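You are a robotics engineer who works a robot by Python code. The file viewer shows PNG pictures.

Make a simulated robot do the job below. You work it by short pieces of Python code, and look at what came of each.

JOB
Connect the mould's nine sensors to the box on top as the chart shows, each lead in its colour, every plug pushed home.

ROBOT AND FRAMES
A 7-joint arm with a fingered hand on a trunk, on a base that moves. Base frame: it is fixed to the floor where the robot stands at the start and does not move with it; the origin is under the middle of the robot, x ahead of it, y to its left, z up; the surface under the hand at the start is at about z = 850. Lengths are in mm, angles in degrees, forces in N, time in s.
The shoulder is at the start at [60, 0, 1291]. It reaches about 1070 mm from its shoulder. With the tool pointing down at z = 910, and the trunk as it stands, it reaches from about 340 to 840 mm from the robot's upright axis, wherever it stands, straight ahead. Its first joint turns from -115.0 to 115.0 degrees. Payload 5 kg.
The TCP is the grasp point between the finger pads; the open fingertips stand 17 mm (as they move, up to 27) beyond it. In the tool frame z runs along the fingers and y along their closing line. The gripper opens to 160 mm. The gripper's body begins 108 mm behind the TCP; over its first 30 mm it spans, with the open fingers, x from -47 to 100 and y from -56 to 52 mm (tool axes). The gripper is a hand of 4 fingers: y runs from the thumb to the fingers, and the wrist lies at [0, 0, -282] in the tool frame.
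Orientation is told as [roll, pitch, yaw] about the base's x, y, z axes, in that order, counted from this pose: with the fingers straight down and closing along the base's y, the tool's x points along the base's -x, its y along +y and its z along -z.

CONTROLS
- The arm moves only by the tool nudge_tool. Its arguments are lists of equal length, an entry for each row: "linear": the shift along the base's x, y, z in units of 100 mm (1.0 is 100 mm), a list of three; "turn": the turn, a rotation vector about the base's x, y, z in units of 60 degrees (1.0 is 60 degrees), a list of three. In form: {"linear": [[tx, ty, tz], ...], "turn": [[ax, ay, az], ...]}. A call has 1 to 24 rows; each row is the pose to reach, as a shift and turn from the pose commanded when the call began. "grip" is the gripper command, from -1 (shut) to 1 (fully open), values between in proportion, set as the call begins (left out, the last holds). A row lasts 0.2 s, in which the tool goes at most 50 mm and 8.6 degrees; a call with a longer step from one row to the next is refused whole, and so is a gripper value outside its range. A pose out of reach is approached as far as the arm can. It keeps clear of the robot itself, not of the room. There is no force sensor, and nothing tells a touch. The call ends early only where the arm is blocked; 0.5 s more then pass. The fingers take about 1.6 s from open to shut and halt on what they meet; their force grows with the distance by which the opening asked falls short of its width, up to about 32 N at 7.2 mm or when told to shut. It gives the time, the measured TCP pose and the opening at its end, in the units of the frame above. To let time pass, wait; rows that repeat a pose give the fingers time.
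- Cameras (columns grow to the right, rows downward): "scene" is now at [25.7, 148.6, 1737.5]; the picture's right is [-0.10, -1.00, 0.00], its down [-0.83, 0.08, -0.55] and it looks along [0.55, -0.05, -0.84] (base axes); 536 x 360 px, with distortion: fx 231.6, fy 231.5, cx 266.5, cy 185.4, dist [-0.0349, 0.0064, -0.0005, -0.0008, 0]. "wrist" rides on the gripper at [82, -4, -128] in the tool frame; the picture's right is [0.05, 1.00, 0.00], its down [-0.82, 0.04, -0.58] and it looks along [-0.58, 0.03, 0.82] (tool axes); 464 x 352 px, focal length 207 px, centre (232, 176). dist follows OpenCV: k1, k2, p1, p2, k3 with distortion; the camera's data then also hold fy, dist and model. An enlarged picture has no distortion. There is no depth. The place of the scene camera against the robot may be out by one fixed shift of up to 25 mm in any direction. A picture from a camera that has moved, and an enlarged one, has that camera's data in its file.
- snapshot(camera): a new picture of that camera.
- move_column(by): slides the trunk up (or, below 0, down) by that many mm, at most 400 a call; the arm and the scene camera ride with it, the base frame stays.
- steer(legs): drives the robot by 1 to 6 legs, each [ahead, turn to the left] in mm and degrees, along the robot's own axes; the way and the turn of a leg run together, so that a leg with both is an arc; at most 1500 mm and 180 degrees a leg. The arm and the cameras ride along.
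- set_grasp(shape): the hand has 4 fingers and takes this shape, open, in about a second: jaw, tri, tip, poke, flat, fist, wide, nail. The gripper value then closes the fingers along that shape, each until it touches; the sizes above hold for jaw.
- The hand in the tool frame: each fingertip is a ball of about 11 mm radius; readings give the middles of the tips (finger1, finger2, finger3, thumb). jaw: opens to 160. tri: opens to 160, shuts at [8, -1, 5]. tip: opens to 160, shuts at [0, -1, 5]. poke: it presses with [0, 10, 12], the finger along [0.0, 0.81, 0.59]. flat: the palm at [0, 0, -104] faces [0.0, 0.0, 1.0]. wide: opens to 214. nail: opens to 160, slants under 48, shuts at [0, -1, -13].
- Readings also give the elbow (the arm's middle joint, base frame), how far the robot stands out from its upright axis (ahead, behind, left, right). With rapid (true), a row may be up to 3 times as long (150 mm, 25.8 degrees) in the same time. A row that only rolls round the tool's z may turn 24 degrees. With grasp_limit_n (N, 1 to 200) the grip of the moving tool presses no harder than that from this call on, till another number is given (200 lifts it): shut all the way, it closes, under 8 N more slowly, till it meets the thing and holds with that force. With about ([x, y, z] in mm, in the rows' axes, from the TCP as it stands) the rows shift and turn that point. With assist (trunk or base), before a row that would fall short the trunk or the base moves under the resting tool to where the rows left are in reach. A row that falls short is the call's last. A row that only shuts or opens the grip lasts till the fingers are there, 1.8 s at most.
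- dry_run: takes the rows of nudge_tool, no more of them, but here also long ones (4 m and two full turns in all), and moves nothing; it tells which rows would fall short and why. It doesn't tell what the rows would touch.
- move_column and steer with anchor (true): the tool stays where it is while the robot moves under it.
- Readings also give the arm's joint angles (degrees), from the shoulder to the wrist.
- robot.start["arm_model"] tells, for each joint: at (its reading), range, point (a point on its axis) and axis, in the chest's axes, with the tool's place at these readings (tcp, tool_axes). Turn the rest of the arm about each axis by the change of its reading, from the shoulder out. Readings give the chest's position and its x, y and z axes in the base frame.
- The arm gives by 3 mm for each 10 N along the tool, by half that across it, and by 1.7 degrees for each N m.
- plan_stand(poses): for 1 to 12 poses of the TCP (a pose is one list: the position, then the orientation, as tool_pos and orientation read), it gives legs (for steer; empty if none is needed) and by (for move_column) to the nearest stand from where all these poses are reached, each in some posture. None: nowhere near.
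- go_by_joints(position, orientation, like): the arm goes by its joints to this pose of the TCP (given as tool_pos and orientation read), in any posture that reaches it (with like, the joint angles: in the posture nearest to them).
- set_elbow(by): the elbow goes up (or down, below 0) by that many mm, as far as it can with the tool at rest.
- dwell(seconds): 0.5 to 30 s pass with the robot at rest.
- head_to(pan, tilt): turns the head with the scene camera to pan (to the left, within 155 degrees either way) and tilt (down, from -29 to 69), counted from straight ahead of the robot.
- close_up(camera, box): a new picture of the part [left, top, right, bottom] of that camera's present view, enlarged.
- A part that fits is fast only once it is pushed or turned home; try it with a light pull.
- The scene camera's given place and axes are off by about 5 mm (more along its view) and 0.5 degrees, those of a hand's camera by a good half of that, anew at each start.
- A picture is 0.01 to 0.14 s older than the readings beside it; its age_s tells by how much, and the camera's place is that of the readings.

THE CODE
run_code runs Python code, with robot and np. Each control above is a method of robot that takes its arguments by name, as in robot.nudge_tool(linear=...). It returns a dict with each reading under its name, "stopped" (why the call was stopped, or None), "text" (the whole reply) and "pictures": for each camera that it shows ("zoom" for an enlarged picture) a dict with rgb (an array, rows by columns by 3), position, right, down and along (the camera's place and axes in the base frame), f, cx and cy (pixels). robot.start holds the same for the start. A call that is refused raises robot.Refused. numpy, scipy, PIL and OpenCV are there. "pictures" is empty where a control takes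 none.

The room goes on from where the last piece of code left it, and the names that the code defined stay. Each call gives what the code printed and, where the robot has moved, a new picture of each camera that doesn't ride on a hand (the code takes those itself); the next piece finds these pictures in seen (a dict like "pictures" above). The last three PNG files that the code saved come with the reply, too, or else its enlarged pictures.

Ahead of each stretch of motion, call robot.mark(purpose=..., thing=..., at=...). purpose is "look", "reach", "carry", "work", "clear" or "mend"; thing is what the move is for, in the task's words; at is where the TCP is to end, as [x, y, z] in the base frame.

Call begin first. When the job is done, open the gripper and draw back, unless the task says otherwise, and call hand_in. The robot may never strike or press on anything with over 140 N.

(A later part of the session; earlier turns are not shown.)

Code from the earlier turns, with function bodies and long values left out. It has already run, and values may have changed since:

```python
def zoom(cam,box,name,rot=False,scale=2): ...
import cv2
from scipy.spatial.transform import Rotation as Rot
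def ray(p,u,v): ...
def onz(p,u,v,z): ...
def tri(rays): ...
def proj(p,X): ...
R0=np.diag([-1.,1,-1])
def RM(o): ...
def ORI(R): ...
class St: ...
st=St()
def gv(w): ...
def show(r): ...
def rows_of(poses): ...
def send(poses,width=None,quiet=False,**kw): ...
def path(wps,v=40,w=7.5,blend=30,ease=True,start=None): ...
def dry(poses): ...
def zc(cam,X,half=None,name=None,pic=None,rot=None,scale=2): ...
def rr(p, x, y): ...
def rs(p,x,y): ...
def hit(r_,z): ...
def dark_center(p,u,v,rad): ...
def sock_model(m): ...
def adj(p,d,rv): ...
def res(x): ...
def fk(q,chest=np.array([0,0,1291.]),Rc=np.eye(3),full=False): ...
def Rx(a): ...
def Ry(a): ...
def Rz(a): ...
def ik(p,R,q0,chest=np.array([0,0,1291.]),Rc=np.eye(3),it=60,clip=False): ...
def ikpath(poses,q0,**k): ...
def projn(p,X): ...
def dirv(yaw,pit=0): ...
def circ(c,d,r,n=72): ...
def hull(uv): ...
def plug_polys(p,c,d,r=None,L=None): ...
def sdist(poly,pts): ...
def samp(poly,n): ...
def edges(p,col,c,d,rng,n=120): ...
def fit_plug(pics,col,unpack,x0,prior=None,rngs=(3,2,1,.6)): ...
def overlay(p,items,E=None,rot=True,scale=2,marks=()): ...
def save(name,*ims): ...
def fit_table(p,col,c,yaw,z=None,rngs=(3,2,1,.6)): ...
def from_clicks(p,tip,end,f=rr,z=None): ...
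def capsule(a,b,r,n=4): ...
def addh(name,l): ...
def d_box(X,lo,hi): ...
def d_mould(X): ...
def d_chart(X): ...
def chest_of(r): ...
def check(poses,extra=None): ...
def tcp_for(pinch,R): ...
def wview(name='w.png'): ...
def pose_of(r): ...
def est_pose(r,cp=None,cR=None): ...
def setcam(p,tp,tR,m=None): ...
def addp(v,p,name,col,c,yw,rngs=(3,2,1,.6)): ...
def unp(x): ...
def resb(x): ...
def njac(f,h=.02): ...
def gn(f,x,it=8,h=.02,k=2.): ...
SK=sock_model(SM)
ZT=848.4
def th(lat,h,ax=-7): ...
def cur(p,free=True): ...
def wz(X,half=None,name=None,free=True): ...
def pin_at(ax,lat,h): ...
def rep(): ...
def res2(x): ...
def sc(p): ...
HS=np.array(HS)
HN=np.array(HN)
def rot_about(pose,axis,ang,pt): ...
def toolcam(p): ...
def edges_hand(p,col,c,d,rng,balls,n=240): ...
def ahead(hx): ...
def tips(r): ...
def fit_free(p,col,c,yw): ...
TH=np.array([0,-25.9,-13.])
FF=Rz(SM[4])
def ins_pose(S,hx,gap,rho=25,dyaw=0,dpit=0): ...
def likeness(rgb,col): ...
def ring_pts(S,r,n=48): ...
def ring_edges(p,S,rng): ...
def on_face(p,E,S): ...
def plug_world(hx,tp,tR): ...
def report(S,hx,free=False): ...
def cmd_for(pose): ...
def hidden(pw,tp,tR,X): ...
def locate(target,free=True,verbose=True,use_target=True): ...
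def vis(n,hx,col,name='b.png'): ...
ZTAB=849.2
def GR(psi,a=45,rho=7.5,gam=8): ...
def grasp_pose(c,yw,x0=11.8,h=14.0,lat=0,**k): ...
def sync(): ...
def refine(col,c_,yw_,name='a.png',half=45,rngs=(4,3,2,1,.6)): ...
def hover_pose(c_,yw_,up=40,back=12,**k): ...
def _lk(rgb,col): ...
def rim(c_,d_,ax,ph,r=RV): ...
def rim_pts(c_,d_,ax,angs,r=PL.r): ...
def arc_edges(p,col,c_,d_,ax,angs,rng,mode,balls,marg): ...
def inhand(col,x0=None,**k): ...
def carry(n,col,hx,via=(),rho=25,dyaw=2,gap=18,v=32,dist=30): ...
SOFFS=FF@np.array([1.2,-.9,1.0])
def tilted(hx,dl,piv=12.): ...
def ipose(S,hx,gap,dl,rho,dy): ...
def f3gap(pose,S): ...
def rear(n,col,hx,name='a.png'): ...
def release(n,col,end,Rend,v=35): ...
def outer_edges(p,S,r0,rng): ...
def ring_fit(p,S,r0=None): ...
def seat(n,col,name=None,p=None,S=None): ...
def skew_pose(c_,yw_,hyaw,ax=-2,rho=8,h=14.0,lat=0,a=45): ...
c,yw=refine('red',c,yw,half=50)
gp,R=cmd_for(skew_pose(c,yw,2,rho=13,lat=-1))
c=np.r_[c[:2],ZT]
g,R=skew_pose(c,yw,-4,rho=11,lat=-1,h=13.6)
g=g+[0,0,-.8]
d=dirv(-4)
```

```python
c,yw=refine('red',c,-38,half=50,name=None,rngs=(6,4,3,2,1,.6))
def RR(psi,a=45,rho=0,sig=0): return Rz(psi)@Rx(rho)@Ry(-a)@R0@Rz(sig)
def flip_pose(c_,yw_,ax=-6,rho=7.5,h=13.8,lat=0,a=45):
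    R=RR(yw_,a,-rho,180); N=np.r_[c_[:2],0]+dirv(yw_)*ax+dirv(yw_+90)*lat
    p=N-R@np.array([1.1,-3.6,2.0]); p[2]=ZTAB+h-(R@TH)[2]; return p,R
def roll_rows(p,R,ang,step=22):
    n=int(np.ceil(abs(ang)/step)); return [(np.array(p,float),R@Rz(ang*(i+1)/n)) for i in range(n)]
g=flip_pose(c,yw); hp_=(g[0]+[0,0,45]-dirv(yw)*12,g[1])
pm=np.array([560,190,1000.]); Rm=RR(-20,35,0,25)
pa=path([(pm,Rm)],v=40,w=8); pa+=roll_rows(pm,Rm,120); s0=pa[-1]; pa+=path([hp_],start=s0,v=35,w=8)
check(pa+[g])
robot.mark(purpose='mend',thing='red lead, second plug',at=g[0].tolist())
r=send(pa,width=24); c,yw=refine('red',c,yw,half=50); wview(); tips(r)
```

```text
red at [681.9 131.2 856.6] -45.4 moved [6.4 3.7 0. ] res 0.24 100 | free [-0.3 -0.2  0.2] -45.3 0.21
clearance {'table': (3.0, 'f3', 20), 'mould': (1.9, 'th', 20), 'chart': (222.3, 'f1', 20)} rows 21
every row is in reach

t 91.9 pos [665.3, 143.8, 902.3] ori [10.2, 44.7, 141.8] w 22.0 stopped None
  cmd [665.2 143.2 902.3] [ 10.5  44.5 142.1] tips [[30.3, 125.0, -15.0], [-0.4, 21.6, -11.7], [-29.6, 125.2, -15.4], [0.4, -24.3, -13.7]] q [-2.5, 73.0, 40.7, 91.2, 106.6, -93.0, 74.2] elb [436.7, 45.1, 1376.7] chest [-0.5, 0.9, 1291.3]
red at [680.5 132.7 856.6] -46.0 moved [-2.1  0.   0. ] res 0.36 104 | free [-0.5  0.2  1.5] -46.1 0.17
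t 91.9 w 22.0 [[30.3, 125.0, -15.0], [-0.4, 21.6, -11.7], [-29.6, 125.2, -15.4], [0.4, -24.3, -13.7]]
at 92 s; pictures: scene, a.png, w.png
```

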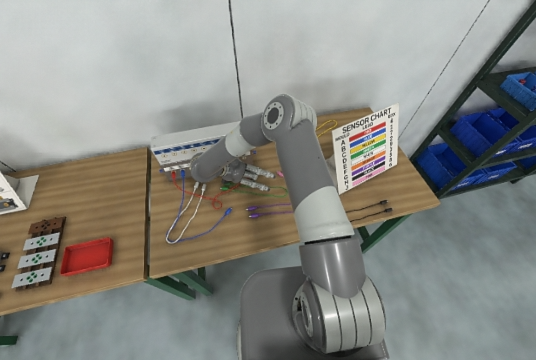

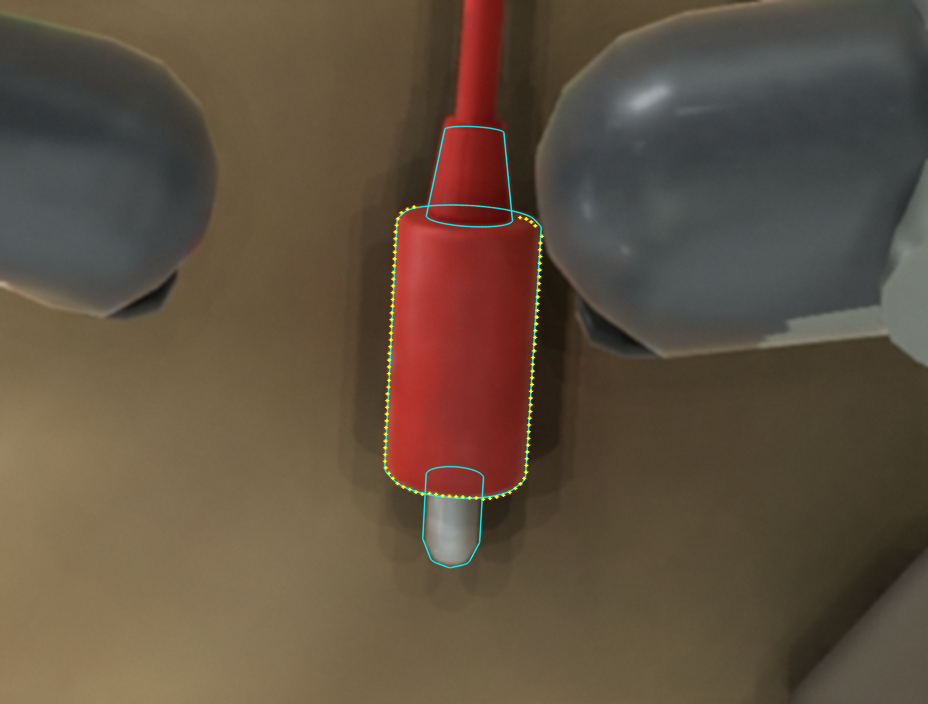

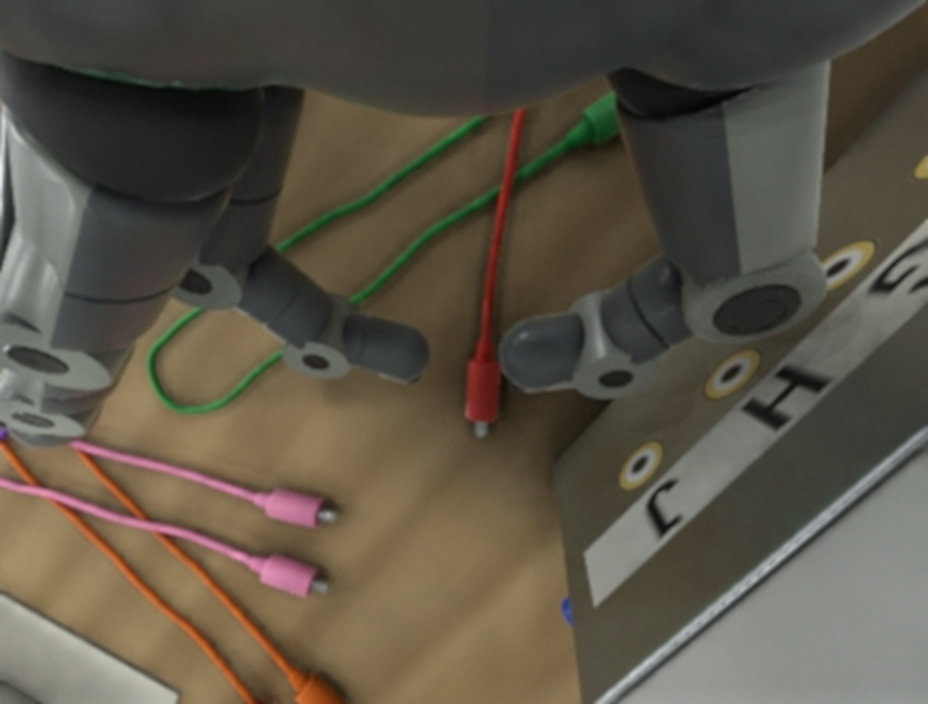

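```python
sync(); d=dirv(yw); l=dirv(yw+90)
gp,R=cmd_for(flip_pose(c+d*-8,yw+5,ax=0)); c=np.r_[c[:2],ZT]
pa=[(gp-d*7+[0,0,30],R),(gp-d+[0,0,13],R),(gp+[0,0,4],R),(gp,R)]; b=check(pa)
assert b['mould'][0]>4
r=send(pa,quiet=True); rep()
r=send([(gp,R),(gp+[0,0,-.5],R),(gp+[0,0,-.8],R)],width=0,grasp_limit_n=10); rep()
k5=wz(c+[0,0,8],half=45,free=False,name='a.png')
```

```text
clearance {'table': (3.2, 'th', 3), 'mould': (10.2, 'th', 3), 'chart': (217.3, 'f1', 3)} rows 4
every row is in reach

off [-0.9  1.6  0.2] rot [0.06, 0.1, -0.14]
tips [[10.8, -120.7, 57.1], [-17.1, -23.3, 19.8], [-31.3, -130.0, 15.6], [-21.8, 22.2, 15.7]]
t 94.9 pos [669.7, 136.1, 858.5] ori [11.7, 44.2, 147.1] w 6.4 stopped None
  cmd [671.1 136.8 856.4] [ 10.7  44.4 146.6] tips [[30.1, 106.0, -0.9], [0.0, 12.5, -11.4], [-29.9, 114.6, -6.9], [0.6, -17.0, -13.2]] q [-1.8, 77.7, 39.3, 89.9, 99.2, -89.7, 71.7] elb [443.9, 37.2, 1340.1] chest [-0.8, 1.0, 1291.5]
off [-0.9 -0.7  1.8] rot [-0.72, 0.05, -0.15]
tips [[19.0, -104.2, 46.8], [-17.4, -16.5, 19.6], [-26.5, -122.2, 10.4], [-20.8, 12.7, 17.0]]
at 95 s; pictures: scene, a.png
```

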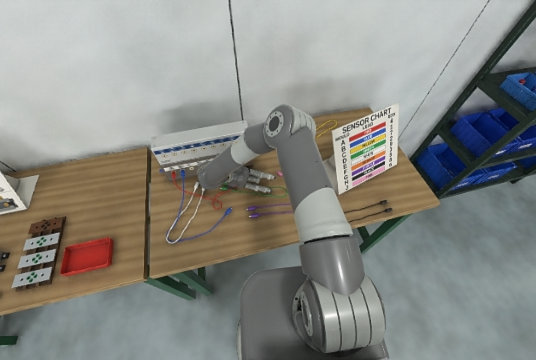

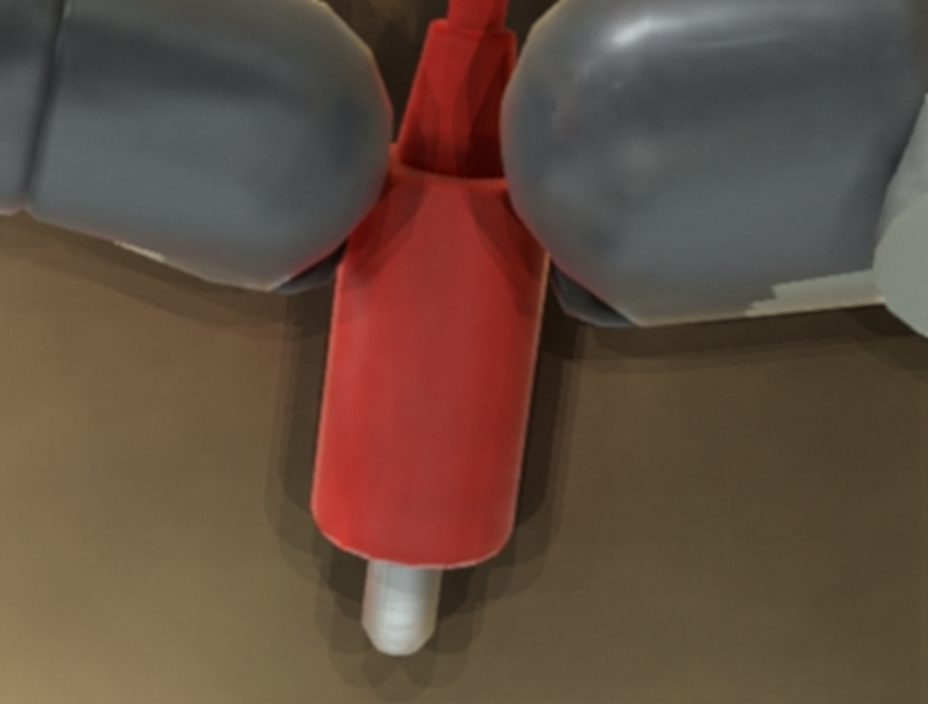

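```python
pk_=flip_pose(np.array([600,720.,0]),35,ax=-8)
robot.mark(purpose='carry',thing='red lead, second plug, to the clear tabletop',at=pk_[0].tolist())
pa=[(gp+[-1,0,4],R),(gp+[-5,1,14],R)]; s0=pa[-1]
pa+=path([(np.array([625,150,930.]),R),(np.array([545,330,985.]),RR(-5,45,-7.5,180)),(np.array([545,560,960.]),RR(25,45,-7.5,180)),(pk_[0]+[-8,-10,45],pk_[1])],start=s0,v=36,w=7,blend=50)
check(pa+[pk_]); r=send(pa)
zc('wrist',st.p,half=55,name='a.png'); zc('scene',[540,480,850],half=85,name='b.png');
```

```text
clearance {'table': (3.0, 'f3', 22), 'mould': (10.7, 'th', 0), 'chart': (217.5, 'f1', 0)} rows 23
every row is in reach

t 99.8 pos [585.2, 702.6, 903.6] ori [10.8, 44.3, -137.4] w 5.7 stopped None
  cmd [585.7 701.3 902.3] [  10.5   44.5 -137.6] tips [[30.4, 94.9, 3.0], [-0.7, 13.1, -11.6], [-29.6, 95.2, 3.7], [0.6, -17.0, -13.2]] q [-36.0, 90.6, 57.8, 55.7, 72.4, -59.5, 5.3] elb [351.6, 253.9, 1266.5] chest [0.6, 0.7, 1291.1]
at 100 s; pictures: scene, a.png, b.png
```

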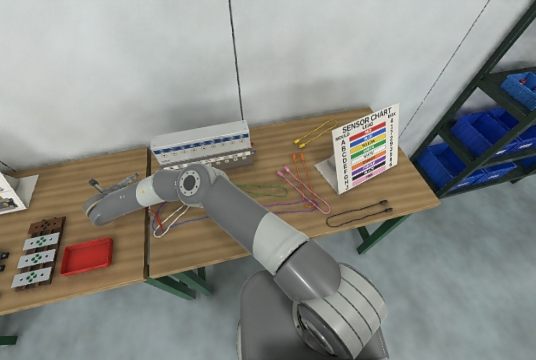

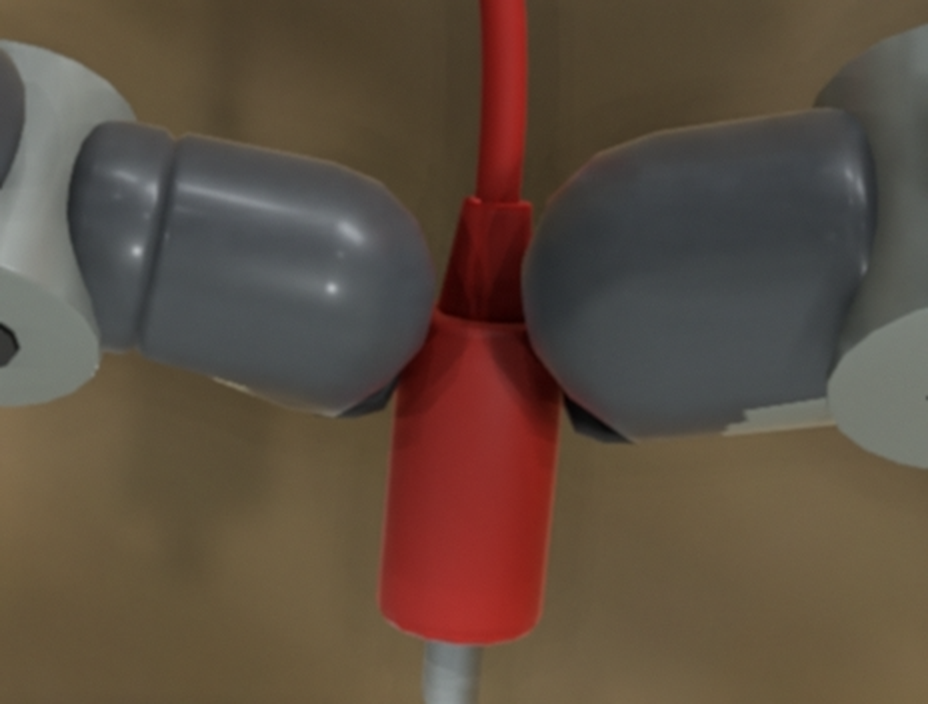

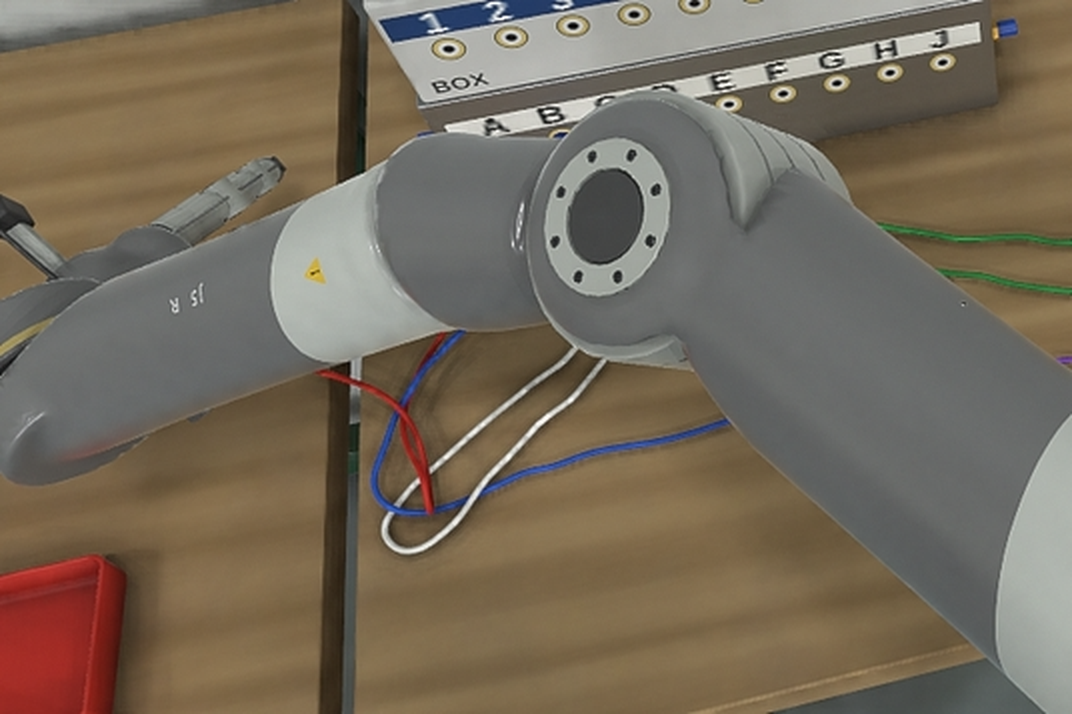

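```python
def setdown(pk_,col,end,Rend):
    r=send([(pk_[0]+[-3,-4,24],pk_[1]),(pk_[0]+[0,0,9],pk_[1]),(pk_[0]+[0,0,3.5],pk_[1])],quiet=True)
    robot.mark(purpose='clear',thing=col,at=list(map(float,end)))
    r=send([(st.p,st.R)],width=24,quiet=True); s0=(st.p+[0,0,8],st.R)
    pa=[s0]+path([(st.p+[0,0,60],st.R),(np.array(end,float),Rend)],start=s0,v=40,w=7.5,blend=25); check(pa); return send(pa)
setdown(pk_,'red lead, second plug',[560,400,985],RR(-10,45,-7.5,180))
wview(); zs_=sc(zc('scene',[540,560,850],half=85,name='b.png'))
```

```text
clearance {'table': (10.5, 'f3', 0), 'mould': (17.8, 'f1', 4), 'chart': (460.0, 'arm', 9)} rows 12
every row is in reach

t 105.3 pos [559.3, 400.6, 984.7] ori [10.3, 44.5, 177.5] w 24.2 stopped None
  cmd [560. 400. 985.] [ 10.5  44.5 177.4] tips [[30.0, 122.1, -11.1], [0.0, 23.3, -10.7], [-29.8, 125.3, -15.0], [-0.3, -25.3, -13.6]] q [-17.6, 67.9, 52.6, 99.8, 101.3, -97.2, 65.6] elb [399.9, 140.1, 1415.9] chest [0.3, 0.1, 1290.4]
at 105 s; pictures: scene, w.png, b.png
```

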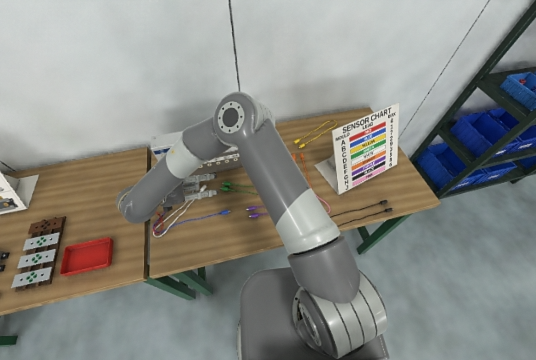

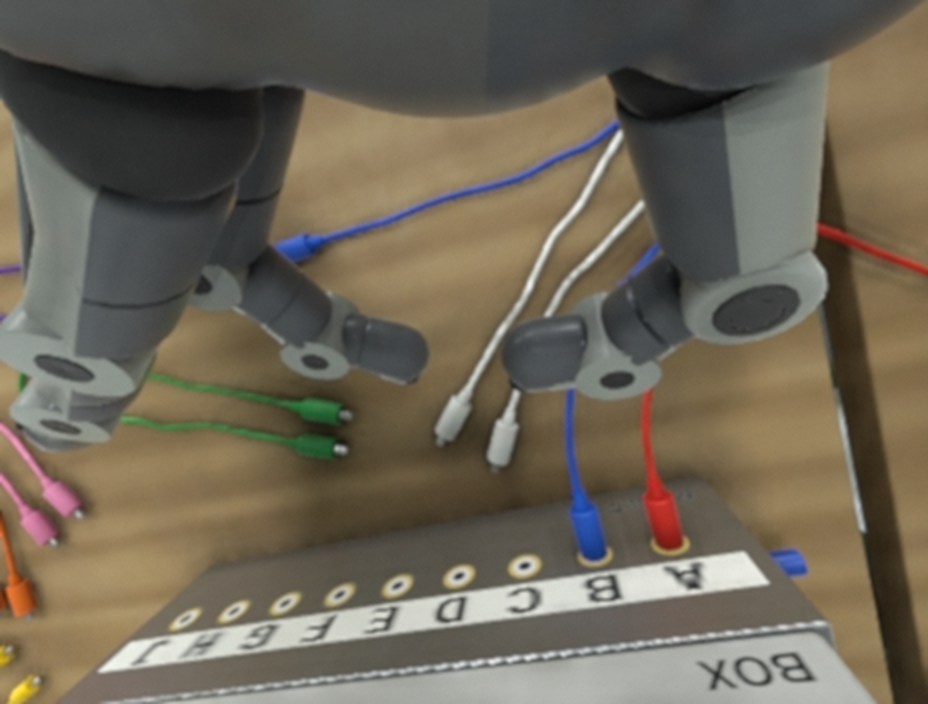

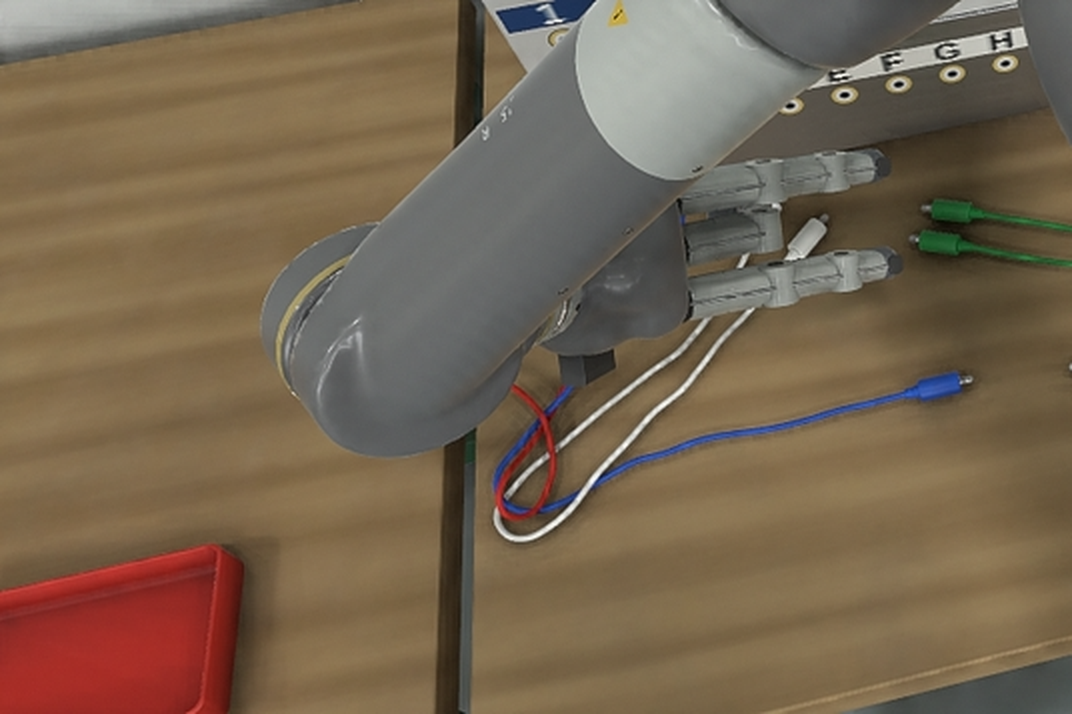

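```python
seat('A','red',name='a.png'); seat('B','blue',name='b.png')
pw=cur(robot.snapshot(camera='wrist')['pictures']['wrist'])
w1=from_clicks(pw,(495,471),(514,403)); w2=from_clicks(pw,(439,447),(468,385))
W1_=refine('white',*w1,name=None,half=38.7); W2_=refine('white',*w2,name=None,half=38.7)
G1_=refine('green',*from_clicks(pw,(348,451),(290,441)),name=None,half=38.7); G2_=refine('green',*from_clicks(pw,(353,416),(290,404)),name=None,half=38.7)
bs=sc(zc('scene',[475,268,856])); BL=fit_table(bs,'blue',*from_clicks(zs_,(972,379),(905,393),rs)); print(BL[0],BL[1],BL[3:])
```

```text
seat A red gap 0.34 yaw 0.7 pitch -0.6 res 0.13 105 ring ([-0.5, 0.27, 9.97], 46)
seat B blue gap 0.73 yaw -0.4 pitch 0.3 res 0.20 105 ring ([-0.22, 0.01, 9.99], 37)
white at [636.7 396.2 856.6] -21.3 moved [ 3.5 -0.4  0. ] res 0.50 95 | free [-1.4 -0.1  3.2] -21.3 0.18
white at [616.5 363.7 856.6] -35.5 moved [0.9 0.2 0. ] res 0.12 54 | free [-0.9  0.1  2.2] -35.4 0.07
green at [630.6 257.4 856.6] 77.3 moved [-0.3 -0.6  0. ] res 0.48 94 | free [2.6 2.5 5.2] 77.4 0.23
green at [603.8 266.5 856.6] 75.1 moved [ 1.5 -0.9  0. ] res 0.61 95 | free [3.1 2.7 6.2] 75.2 0.27
[486.  266.7 856.6] -81.21292803321661 (0.12957539193608308, 96)
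at 105 s; pictures: a.png, b.png
```

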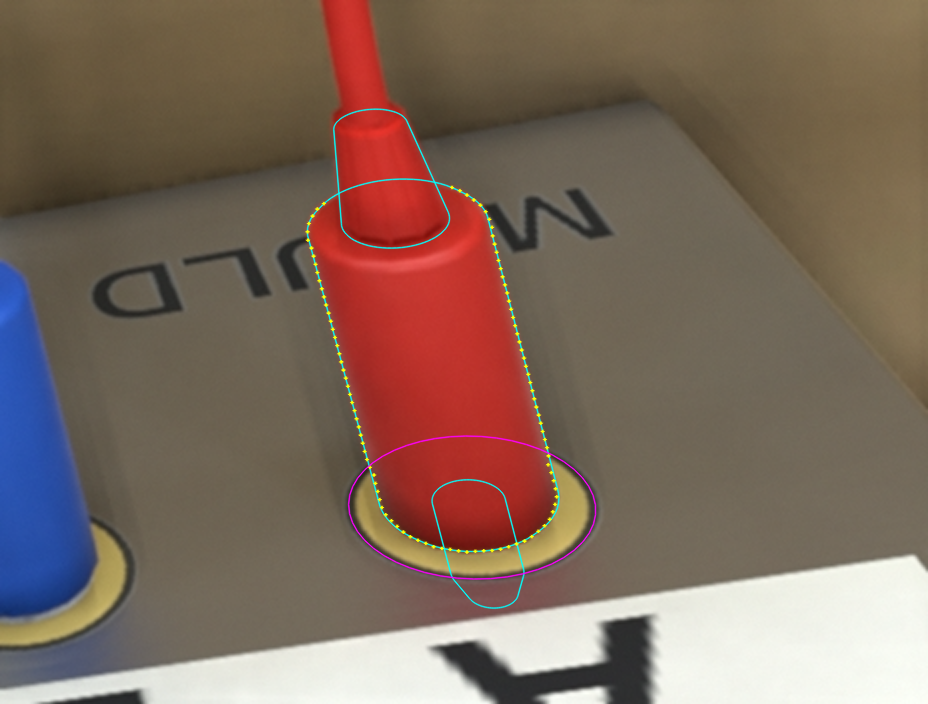

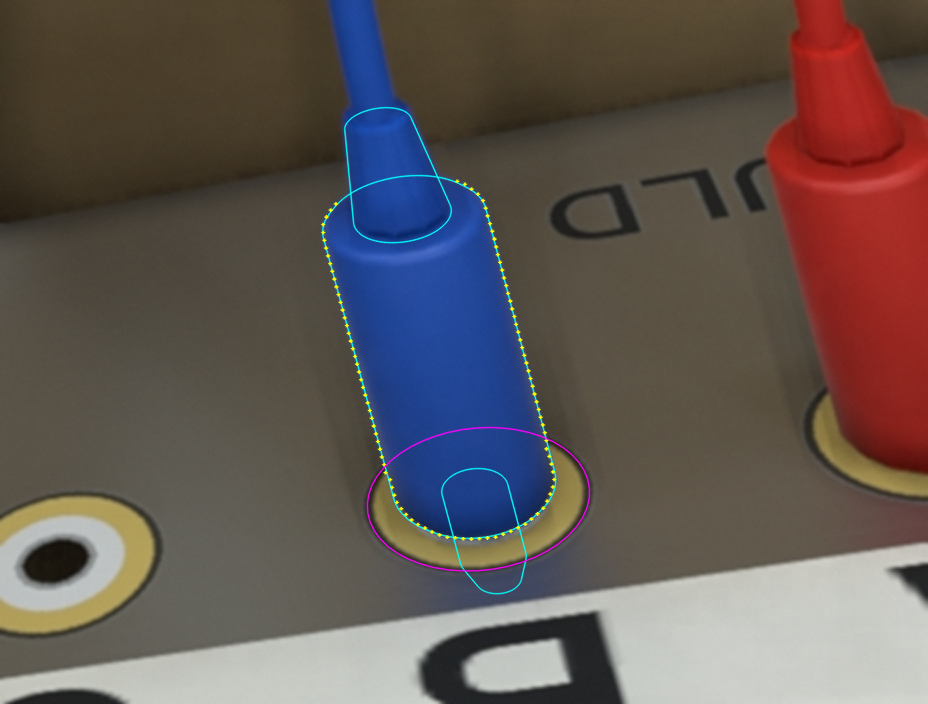

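```python
def flip_pick(col,c_,yw_,skew=0,rho=7.5,ax=-8,via=(),limit=6,hover=True,half=45):
    g=flip_pose(c_+dirv(yw_)*ax,yw_+skew,ax=0,rho=rho); hp_=(g[0]+[0,0,45]-dirv(yw_)*12,g[1])
    pa=path(list(via)+[hp_],v=38,w=7.5); b=check(pa+[g]); assert b['mould'][0]>4 and b['chart'][0]>8
    send(pa,quiet=True,width=24 if st.last['width']<20 else None)
    return refine(col,c_,yw_,half=half)
def flip_grab(c_,yw_,skew=0,rho=7.5,ax=-8,limit=6):
    global gp,R,d,l,c,yw
    sync(); yw=yw_; d=dirv(yw); l=dirv(yw+90)
    gp,R=cmd_for(flip_pose(c_+d*ax,yw+skew,ax=0,rho=rho)); c=np.r_[c_[:2],ZT]
    send([(gp-d*8+[0,0,30],R),(gp-d*3+[0,0,13],R),(gp+[0,0,4],R),(gp,R)],quiet=True); rep()
    send([(gp,R),(gp+[0,0,-.5],R),(gp+[0,0,-.8],R)],width=0,grasp_limit_n=limit,quiet=True); rep(); print('w',st.last['width'])
    return wz(st.p+d*3,half=50,free=False,name='b.png')
robot.mark(purpose='reach',thing='white lead, second plug',at=flip_pose(*W2_)[0].tolist())
cw,yww=flip_pick('white',*W2_,skew=8); wview();
```

```text
clearance {'table': (3.0, 'f3', 4), 'mould': (56.8, 'th', 4), 'chart': (426.7, 'arm', 4)} rows 5
every row is in reach

white at [617.1 364.1 856.6] -35.4 moved [0.3 0.6 0. ] res 0.41 70 | free [-0.6  0.2  1.9] -35.3 0.27
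at 107 s; pictures: scene, a.png, w.png
```

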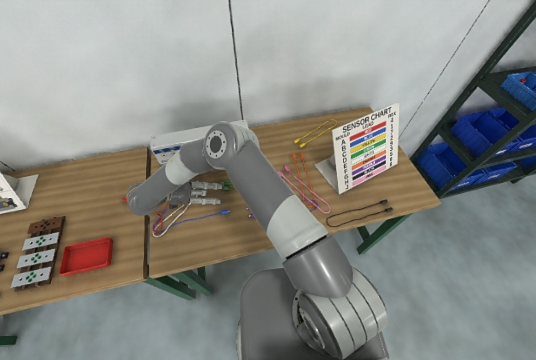

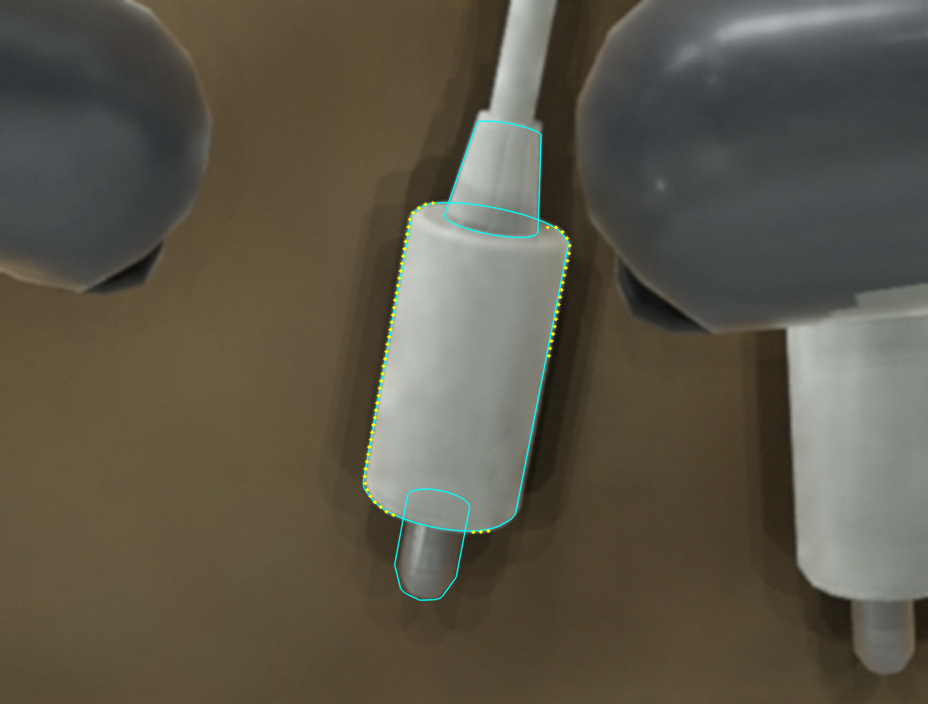

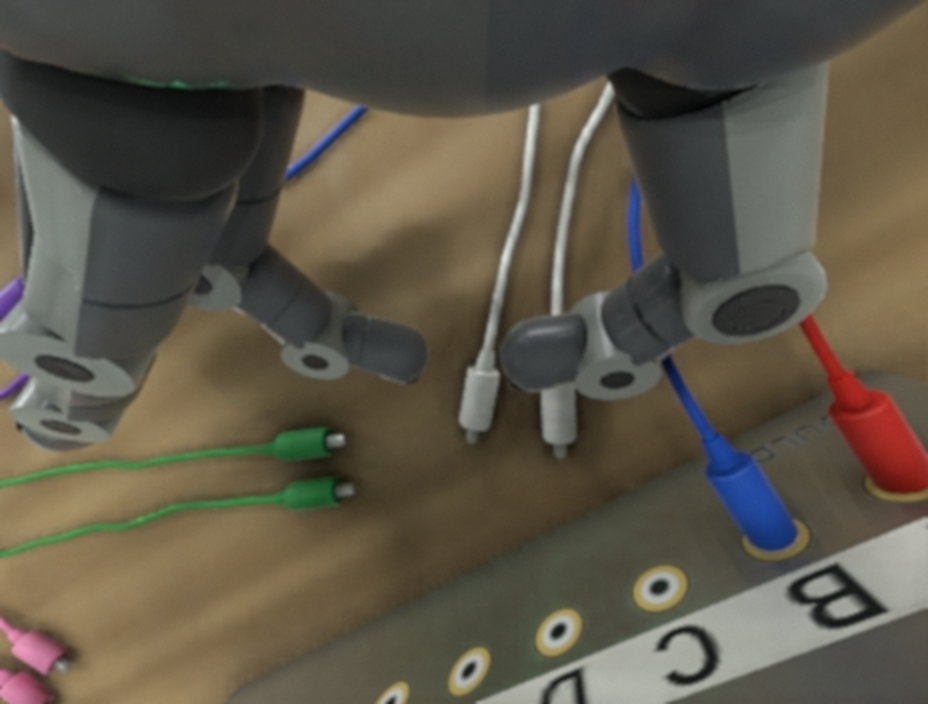

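```python
_lk0=_lk
def _lk(rgb,col):
    if col!='white': return _lk0(rgb,col)
    x=cv2.GaussianBlur(rgb.astype(np.float32),(0,0),.7)+6; Rr,G,B=x[...,0],x[...,1],x[...,2]; sg=lambda t:1/(1+np.exp(-np.clip(t/.035,-30,30)))
    rg=np.log(Rr/G); gb=np.log(G/B); v=np.log(x.mean(2))
    return sg(.27-(rg+gb))*sg(.2+(rg+gb))*sg(.15-abs(rg))*sg((v-np.log(WTH[0]))/1.5)
WTH=[112]
flip_grab(cw,yww,skew=8);
```

```text
off [-2.6  1.3  2.9] rot [0.61, 0.23, 0.22]
tips [[18.3, -117.3, 54.4], [-16.3, -25.8, 21.5], [-25.2, -131.6, 15.6], [-25.2, 21.2, 18.9]]
off [-1.4 -0.   3.1] rot [-0.48, 0.08, -0.07]
tips [[24.2, -102.2, 45.8], [-19.5, -12.3, 20.6], [-20.5, -122.7, 10.7], [-23.2, 11.9, 19.6]]
w 2.0
at 110 s; pictures: scene, b.png
```

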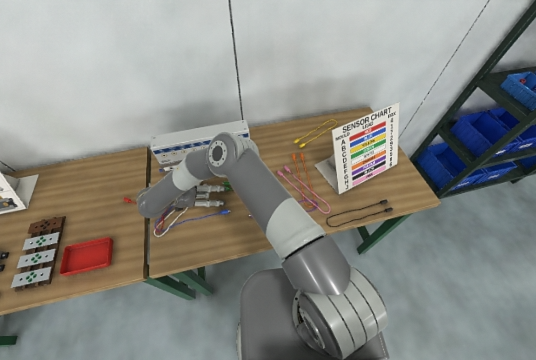

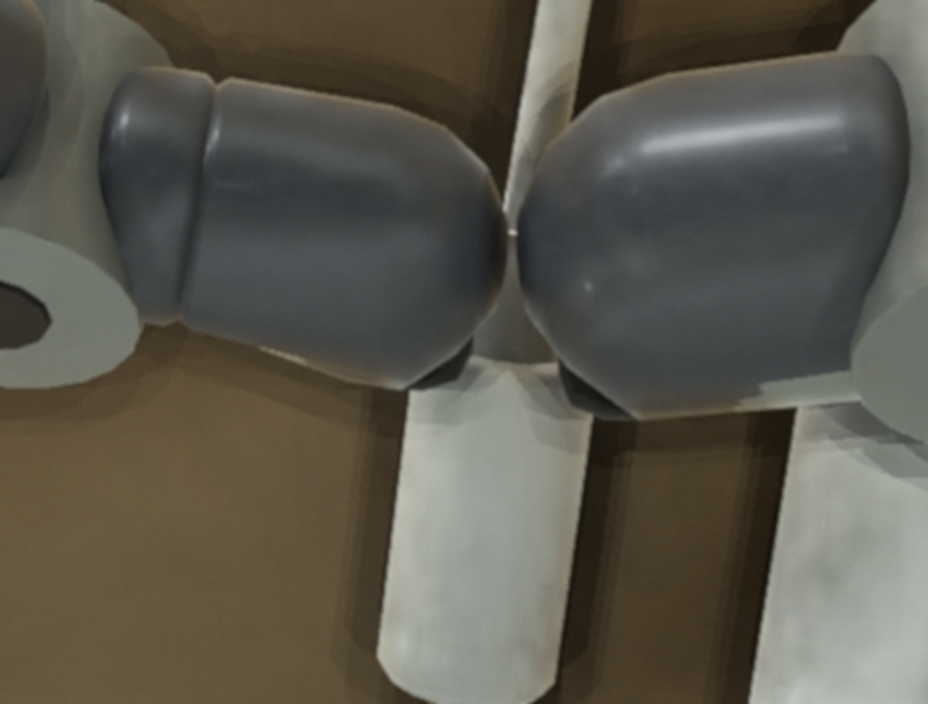

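```python
IN={'A':'red','B':'blue'}
def d_plugs(X,skip=None):
    out=np.full(len(X),1e3)
    for n in IN:
        if n==skip: continue
        v=(X-SK[n]-SOFFS)@FF; rad=np.hypot(v[:,1],v[:,2]); ax=-v[:,0]
        for L_,r_ in((28,7.4),(37.5,3.8)): out=np.minimum(out,np.hypot(np.maximum(rad-r_,0),np.maximum(ax-L_,0))+np.minimum(np.maximum(rad-r_,ax-L_),0))
    return out
def hand_spheres():
    ft=np.array(st.last['fingertips']); H=[];N=[]
    def ad(n,l_): H.extend(l_); N.extend([n]*len(l_))
    for i,nm in((0,'f1'),(2,'f3')):
        s=np.clip((124-ft[i,1])/29,0,1); x=30*(1-i); dip=np.array([x,108-10*s,-35+14*s]); pip=np.array([x,84-3*s,-62+4*s])
        ad(nm,capsule(ft[i],dip,10.8,4)+capsule(dip,pip,12,5)+capsule(pip,[x,45,-105],14,5))
    s=np.clip((ft[1,1]-11)/12,0,1.3); dip=ft[1]+[0,25,-8]; pip=np.array([0,58+8*s,-54]); ad('f2',capsule(ft[1],dip,10.7,4)+capsule(dip,pip,12,5)+capsule(pip,[0,40,-105],15,4))
    s=np.clip((-ft[3,1]-17)/9,0,1.3); dip=ft[3]+[0,-26,-8]; pip=np.array([0,-66-6*s,-55]); ad('th',capsule(ft[3],dip,12.3,4)+capsule(dip,pip,13.5,5)+capsule(pip,[0,-40,-105],17,4))
    m=np.isin(HN,['palm','cam','wrist']); return np.r_[np.array(H),HS[m]],np.r_[N,HN[m]]
def check(poses,skip=None):
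    best={}; q=st.last['joint angles']; ck=chest_of(st.last); pp=[(st.p,st.R)]+list(poses); dense=[]; HS_,HN_=hand_spheres()
    for (p0,Ra),(p1,Rb) in zip(pp[:-1],pp[1:]): dense+=[((p0+p1)/2,Rot.from_matrix([Ra,Rb]).mean().as_matrix()),(p1,Rb)]
    for i,(p,R) in enumerate(dense):
        q,e,el=ik(p,R,q,it=8,clip=True,**ck); wr=p+R@[0,0,-282]; arm=np.array(capsule(el,wr,60,7))
        X=np.r_[p+HS_[:,:3]@R.T,arm[:,:3]]; rad=np.r_[HS_[:,3],arm[:,3]]; nm=np.r_[HN_,['arm']*7]
        for k,dd in(('table',X[:,2]-ZT),('mould',d_mould(X)),('chart',d_chart(X)),('plugs',d_plugs(X,skip))):
            dd=dd-rad; j=dd.argmin()
            if k not in best or dd[j]<best[k][0]: best[k]=(round(float(dd[j]),1),str(nm[j]),i//2)
    t=dry(poses[:24]).split('fingertips')[0].strip()
    print('clearance',best,'rows',len(poses),'|',t[:500]); best['ok']=t.startswith('every')
    return best
robot.mark(purpose='mend',thing='white lead, second plug',at=flip_pose(*W1_)[0].tolist())
r=send([(st.p+[0,0,3],st.R),(st.p+[0,0,4],st.R),(st.p+[0,0,14],st.R)],width=24,quiet=True)
g=flip_pose(W1_[0]+dirv(W1_[1])*-7,W1_[1]+7,ax=0); hp_=(g[0]+[0,0,24]-dirv(W1_[1])*10,g[1])
pa=path([hp_],v=20,w=7); b=check(pa+[g])
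if b['plugs'][0]>2:
    send(pa,quiet=True); cw,yww=refine('white',*W1_,half=50,rngs=(6,4,3,2,1,.6)); wview()
```

```text
clearance {'table': (1.8, 'f3', 3), 'mould': (43.6, 'th', 3), 'chart': (415.1, 'arm', 3), 'plugs': (23.0, 'th', 3)} rows 4 | every row is in reach
white at [642.1 392.2 856.6] -30.9 moved [ 6.4 -1.7  0. ] res 0.46 80 | free [-0.7  0.2  1.7] -31.2 0.21
at 112 s; pictures: scene, a.png, w.png
```

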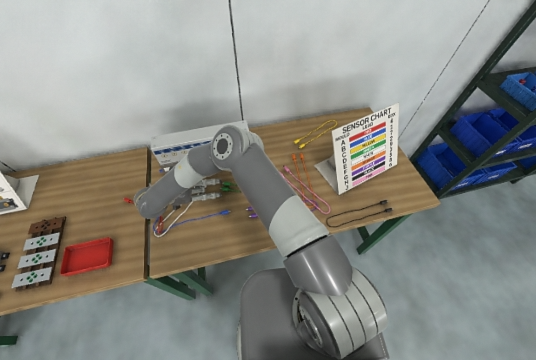

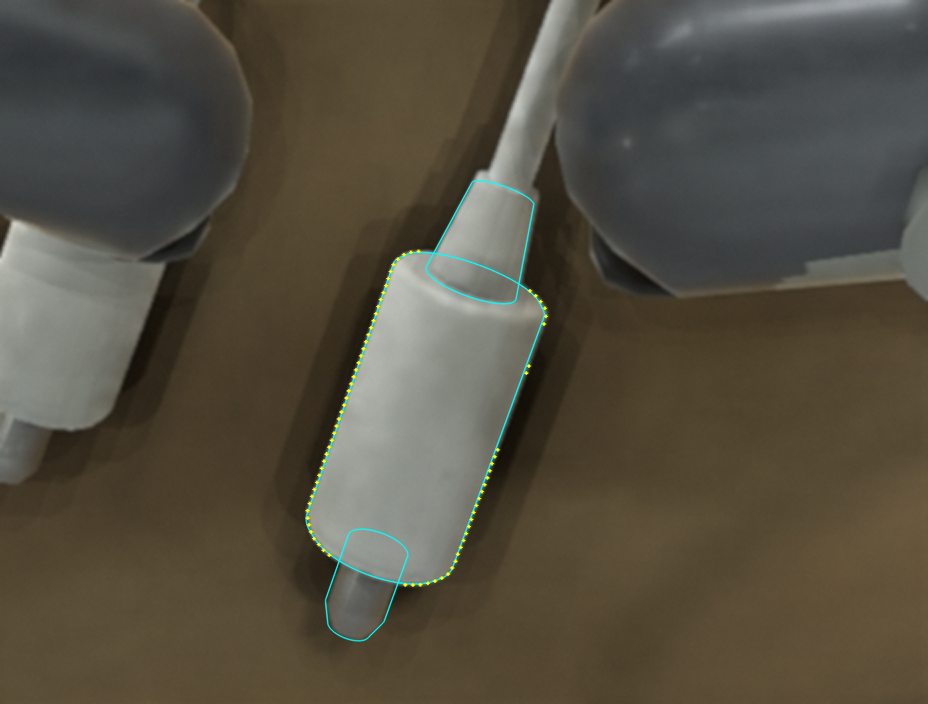

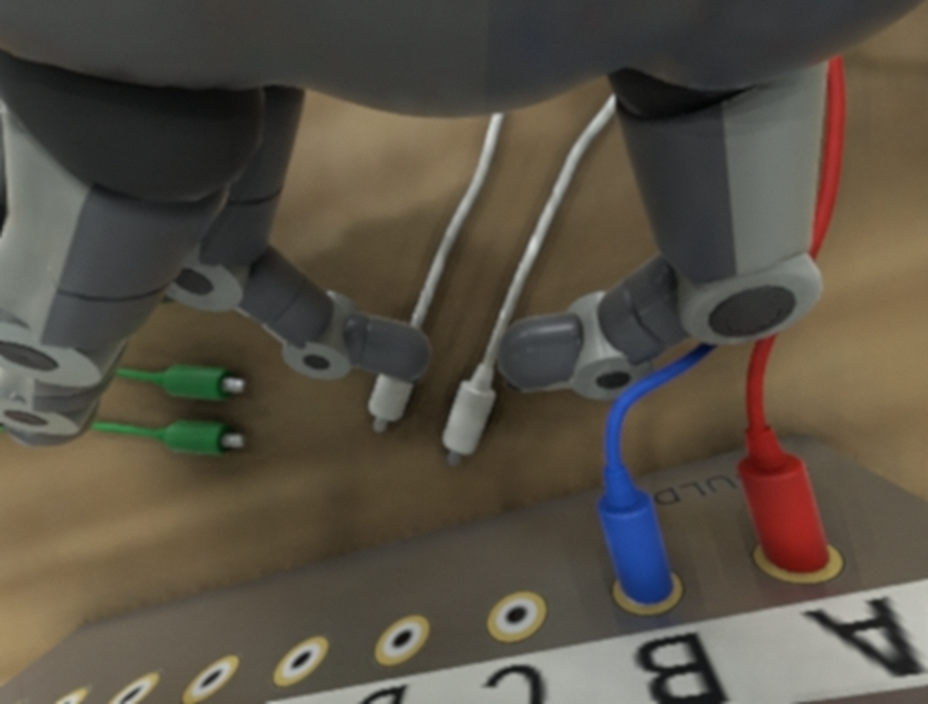

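```python
def flip_grab(c_,yw_,skew=0,rho=7.5,ax=-8,limit=6,h=13.6):
    global gp,R,d,l,c,yw
    sync(); yw=yw_; d=dirv(yw); l=dirv(yw+90)
    gp,R=cmd_for(flip_pose(c_+d*ax,yw+skew,ax=0,rho=rho,h=h)); c=np.r_[c_[:2],ZT]
    pa=path([(gp-d*2+[0,0,13],R)],v=18,w=6,ease=False)+[(gp+[0,0,4],R),(gp,R)]; b=check(pa); assert b['plugs'][0]>2 and b['mould'][0]>3
    send(pa,quiet=True); rep()
    send([(gp,R),(gp+[0,0,-.5],R),(gp+[0,0,-.8],R)],width=0,grasp_limit_n=limit,quiet=True); rep(); print('w',st.last['width'])
    return wz(st.p+d*3,half=50,free=False,name='b.png')
flip_grab(cw,yww,skew=6,ax=-6);
```

```text
clearance {'table': (1.3, 'f3', 3), 'mould': (28.0, 'th', 2), 'chart': (424.2, 'arm', 0), 'plugs': (0.9, 'th', 1)} rows 4 | every row is in reach
Traceback (most recent call last):
  File "code76", line 10, in <module>
    flip_grab(cw,yww,skew=6,ax=-6);
    ~~~~~~~~~^^^^^^^^^^^^^^^^^^^^^
  File "code76", line 6, in flip_grab
    pa=path([(gp-d*2+[0,0,13],R)],v=18,w=6,ease=False)+[(gp+[0,0,4],R),(gp,R)]; b=check(pa); assert b['plugs'][0]>2 and b['mould'][0]>3
                                                                                                    ^^^^^^^^^^^^^^^^^^^^^^^^^^^^^^^^^^^
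AssertionError
at 112 s; pictures: scene
```

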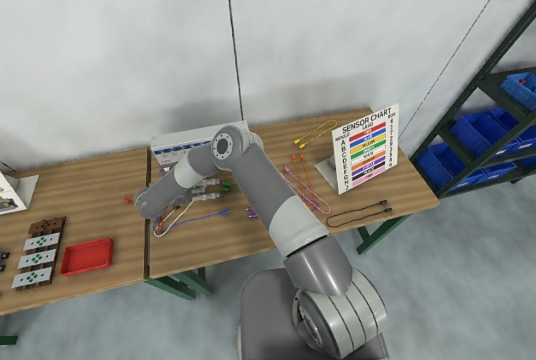

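```python
def flip_grab(c_,yw_,skew=0,rho=7.5,ax=-8,limit=6,h=13.6,back=2):
    global gp,R,d,l,c,yw
    sync(); yw=yw_; d=dirv(yw); l=dirv(yw+90)
    gp,R=cmd_for(flip_pose(c_+d*ax,yw+skew,ax=0,rho=rho,h=h)); c=np.r_[c_[:2],ZT]
    pa=path([(gp-d*back+[0,0,13],R)],v=18,w=6,ease=False)+[(gp-d*back*.6+[0,0,4],R),(gp+[0,0,.6],R),(gp,R)]; b=check(pa); assert b['plugs'][0]>2 and b['mould'][0]>3
    send(pa,quiet=True); rep()
    send([(gp,R),(gp+[0,0,-.5],R),(gp+[0,0,-.8],R)],width=0,grasp_limit_n=limit,quiet=True); rep(); print('w',st.last['width'])
    return wz(st.p+d*3,half=50,free=False,name='b.png')
flip_grab(cw,yww,skew=8,ax=-6,back=12);
```

```text
clearance {'table': (1.3, 'f3', 4), 'mould': (29.8, 'th', 4), 'chart': (424.5, 'arm', 0), 'plugs': (10.7, 'th', 1)} rows 5 | every row is in reach
off [-2.6  0.8  3.3] rot [0.27, -0.28, 0.65]
tips [[19.0, -119.7, 58.3], [-15.0, -24.0, 22.6], [-20.6, -128.4, 14.7], [-24.5, 21.7, 18.1]]
off [-1.8 -0.2  3.5] rot [-0.88, -0.1, 0.36]
tips [[26.3, -99.3, 47.2], [-16.8, -15.4, 21.9], [-16.7, -120.2, 9.7], [-20.6, 13.9, 17.2]]
w 5.4
at 116 s; pictures: scene, b.png
```

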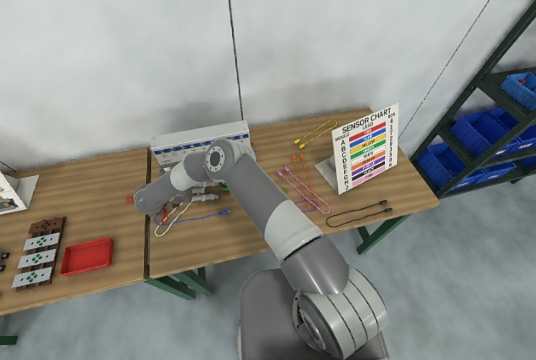

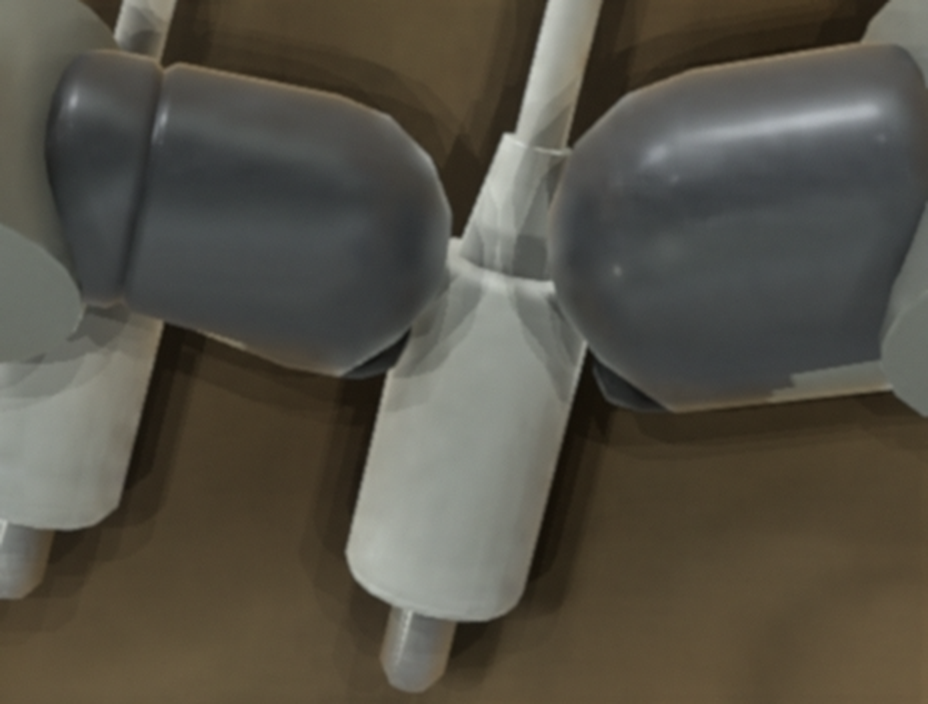

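```python
pk_=flip_pose(np.array([385,300.,0]),-68,ax=-7)
robot.mark(purpose='carry',thing='white lead, second plug, to the front of the table',at=pk_[0].tolist())
dh=dirv(yw+8)
r=send([(gp+[0,0,4],R),(gp-dh*5+[0,0,10],R),(gp-dh*16+[0,0,18],R),(gp-dh*30+[0,-6,30],R)]); zc('wrist',st.p,half=55,name='a.png'); wview();
```

```text
t 117.1 pos [605.7, 400.1, 886.8] ori [10.3, 44.6, 164.7] w 5.3 stopped None
  cmd [606.4 399.1 886.7] [ 10.6  44.5 164.7] tips [[30.0, 101.4, 0.4], [0.4, 11.7, -11.6], [-29.6, 107.3, -0.8], [0.2, -17.6, -12.3]] q [-24.1, 81.1, 47.0, 78.4, 103.1, -97.3, 66.9] elb [398.0, 187.1, 1319.4] chest [1.3, 0.7, 1287.6]
at 117 s; pictures: scene, a.png, w.png
```

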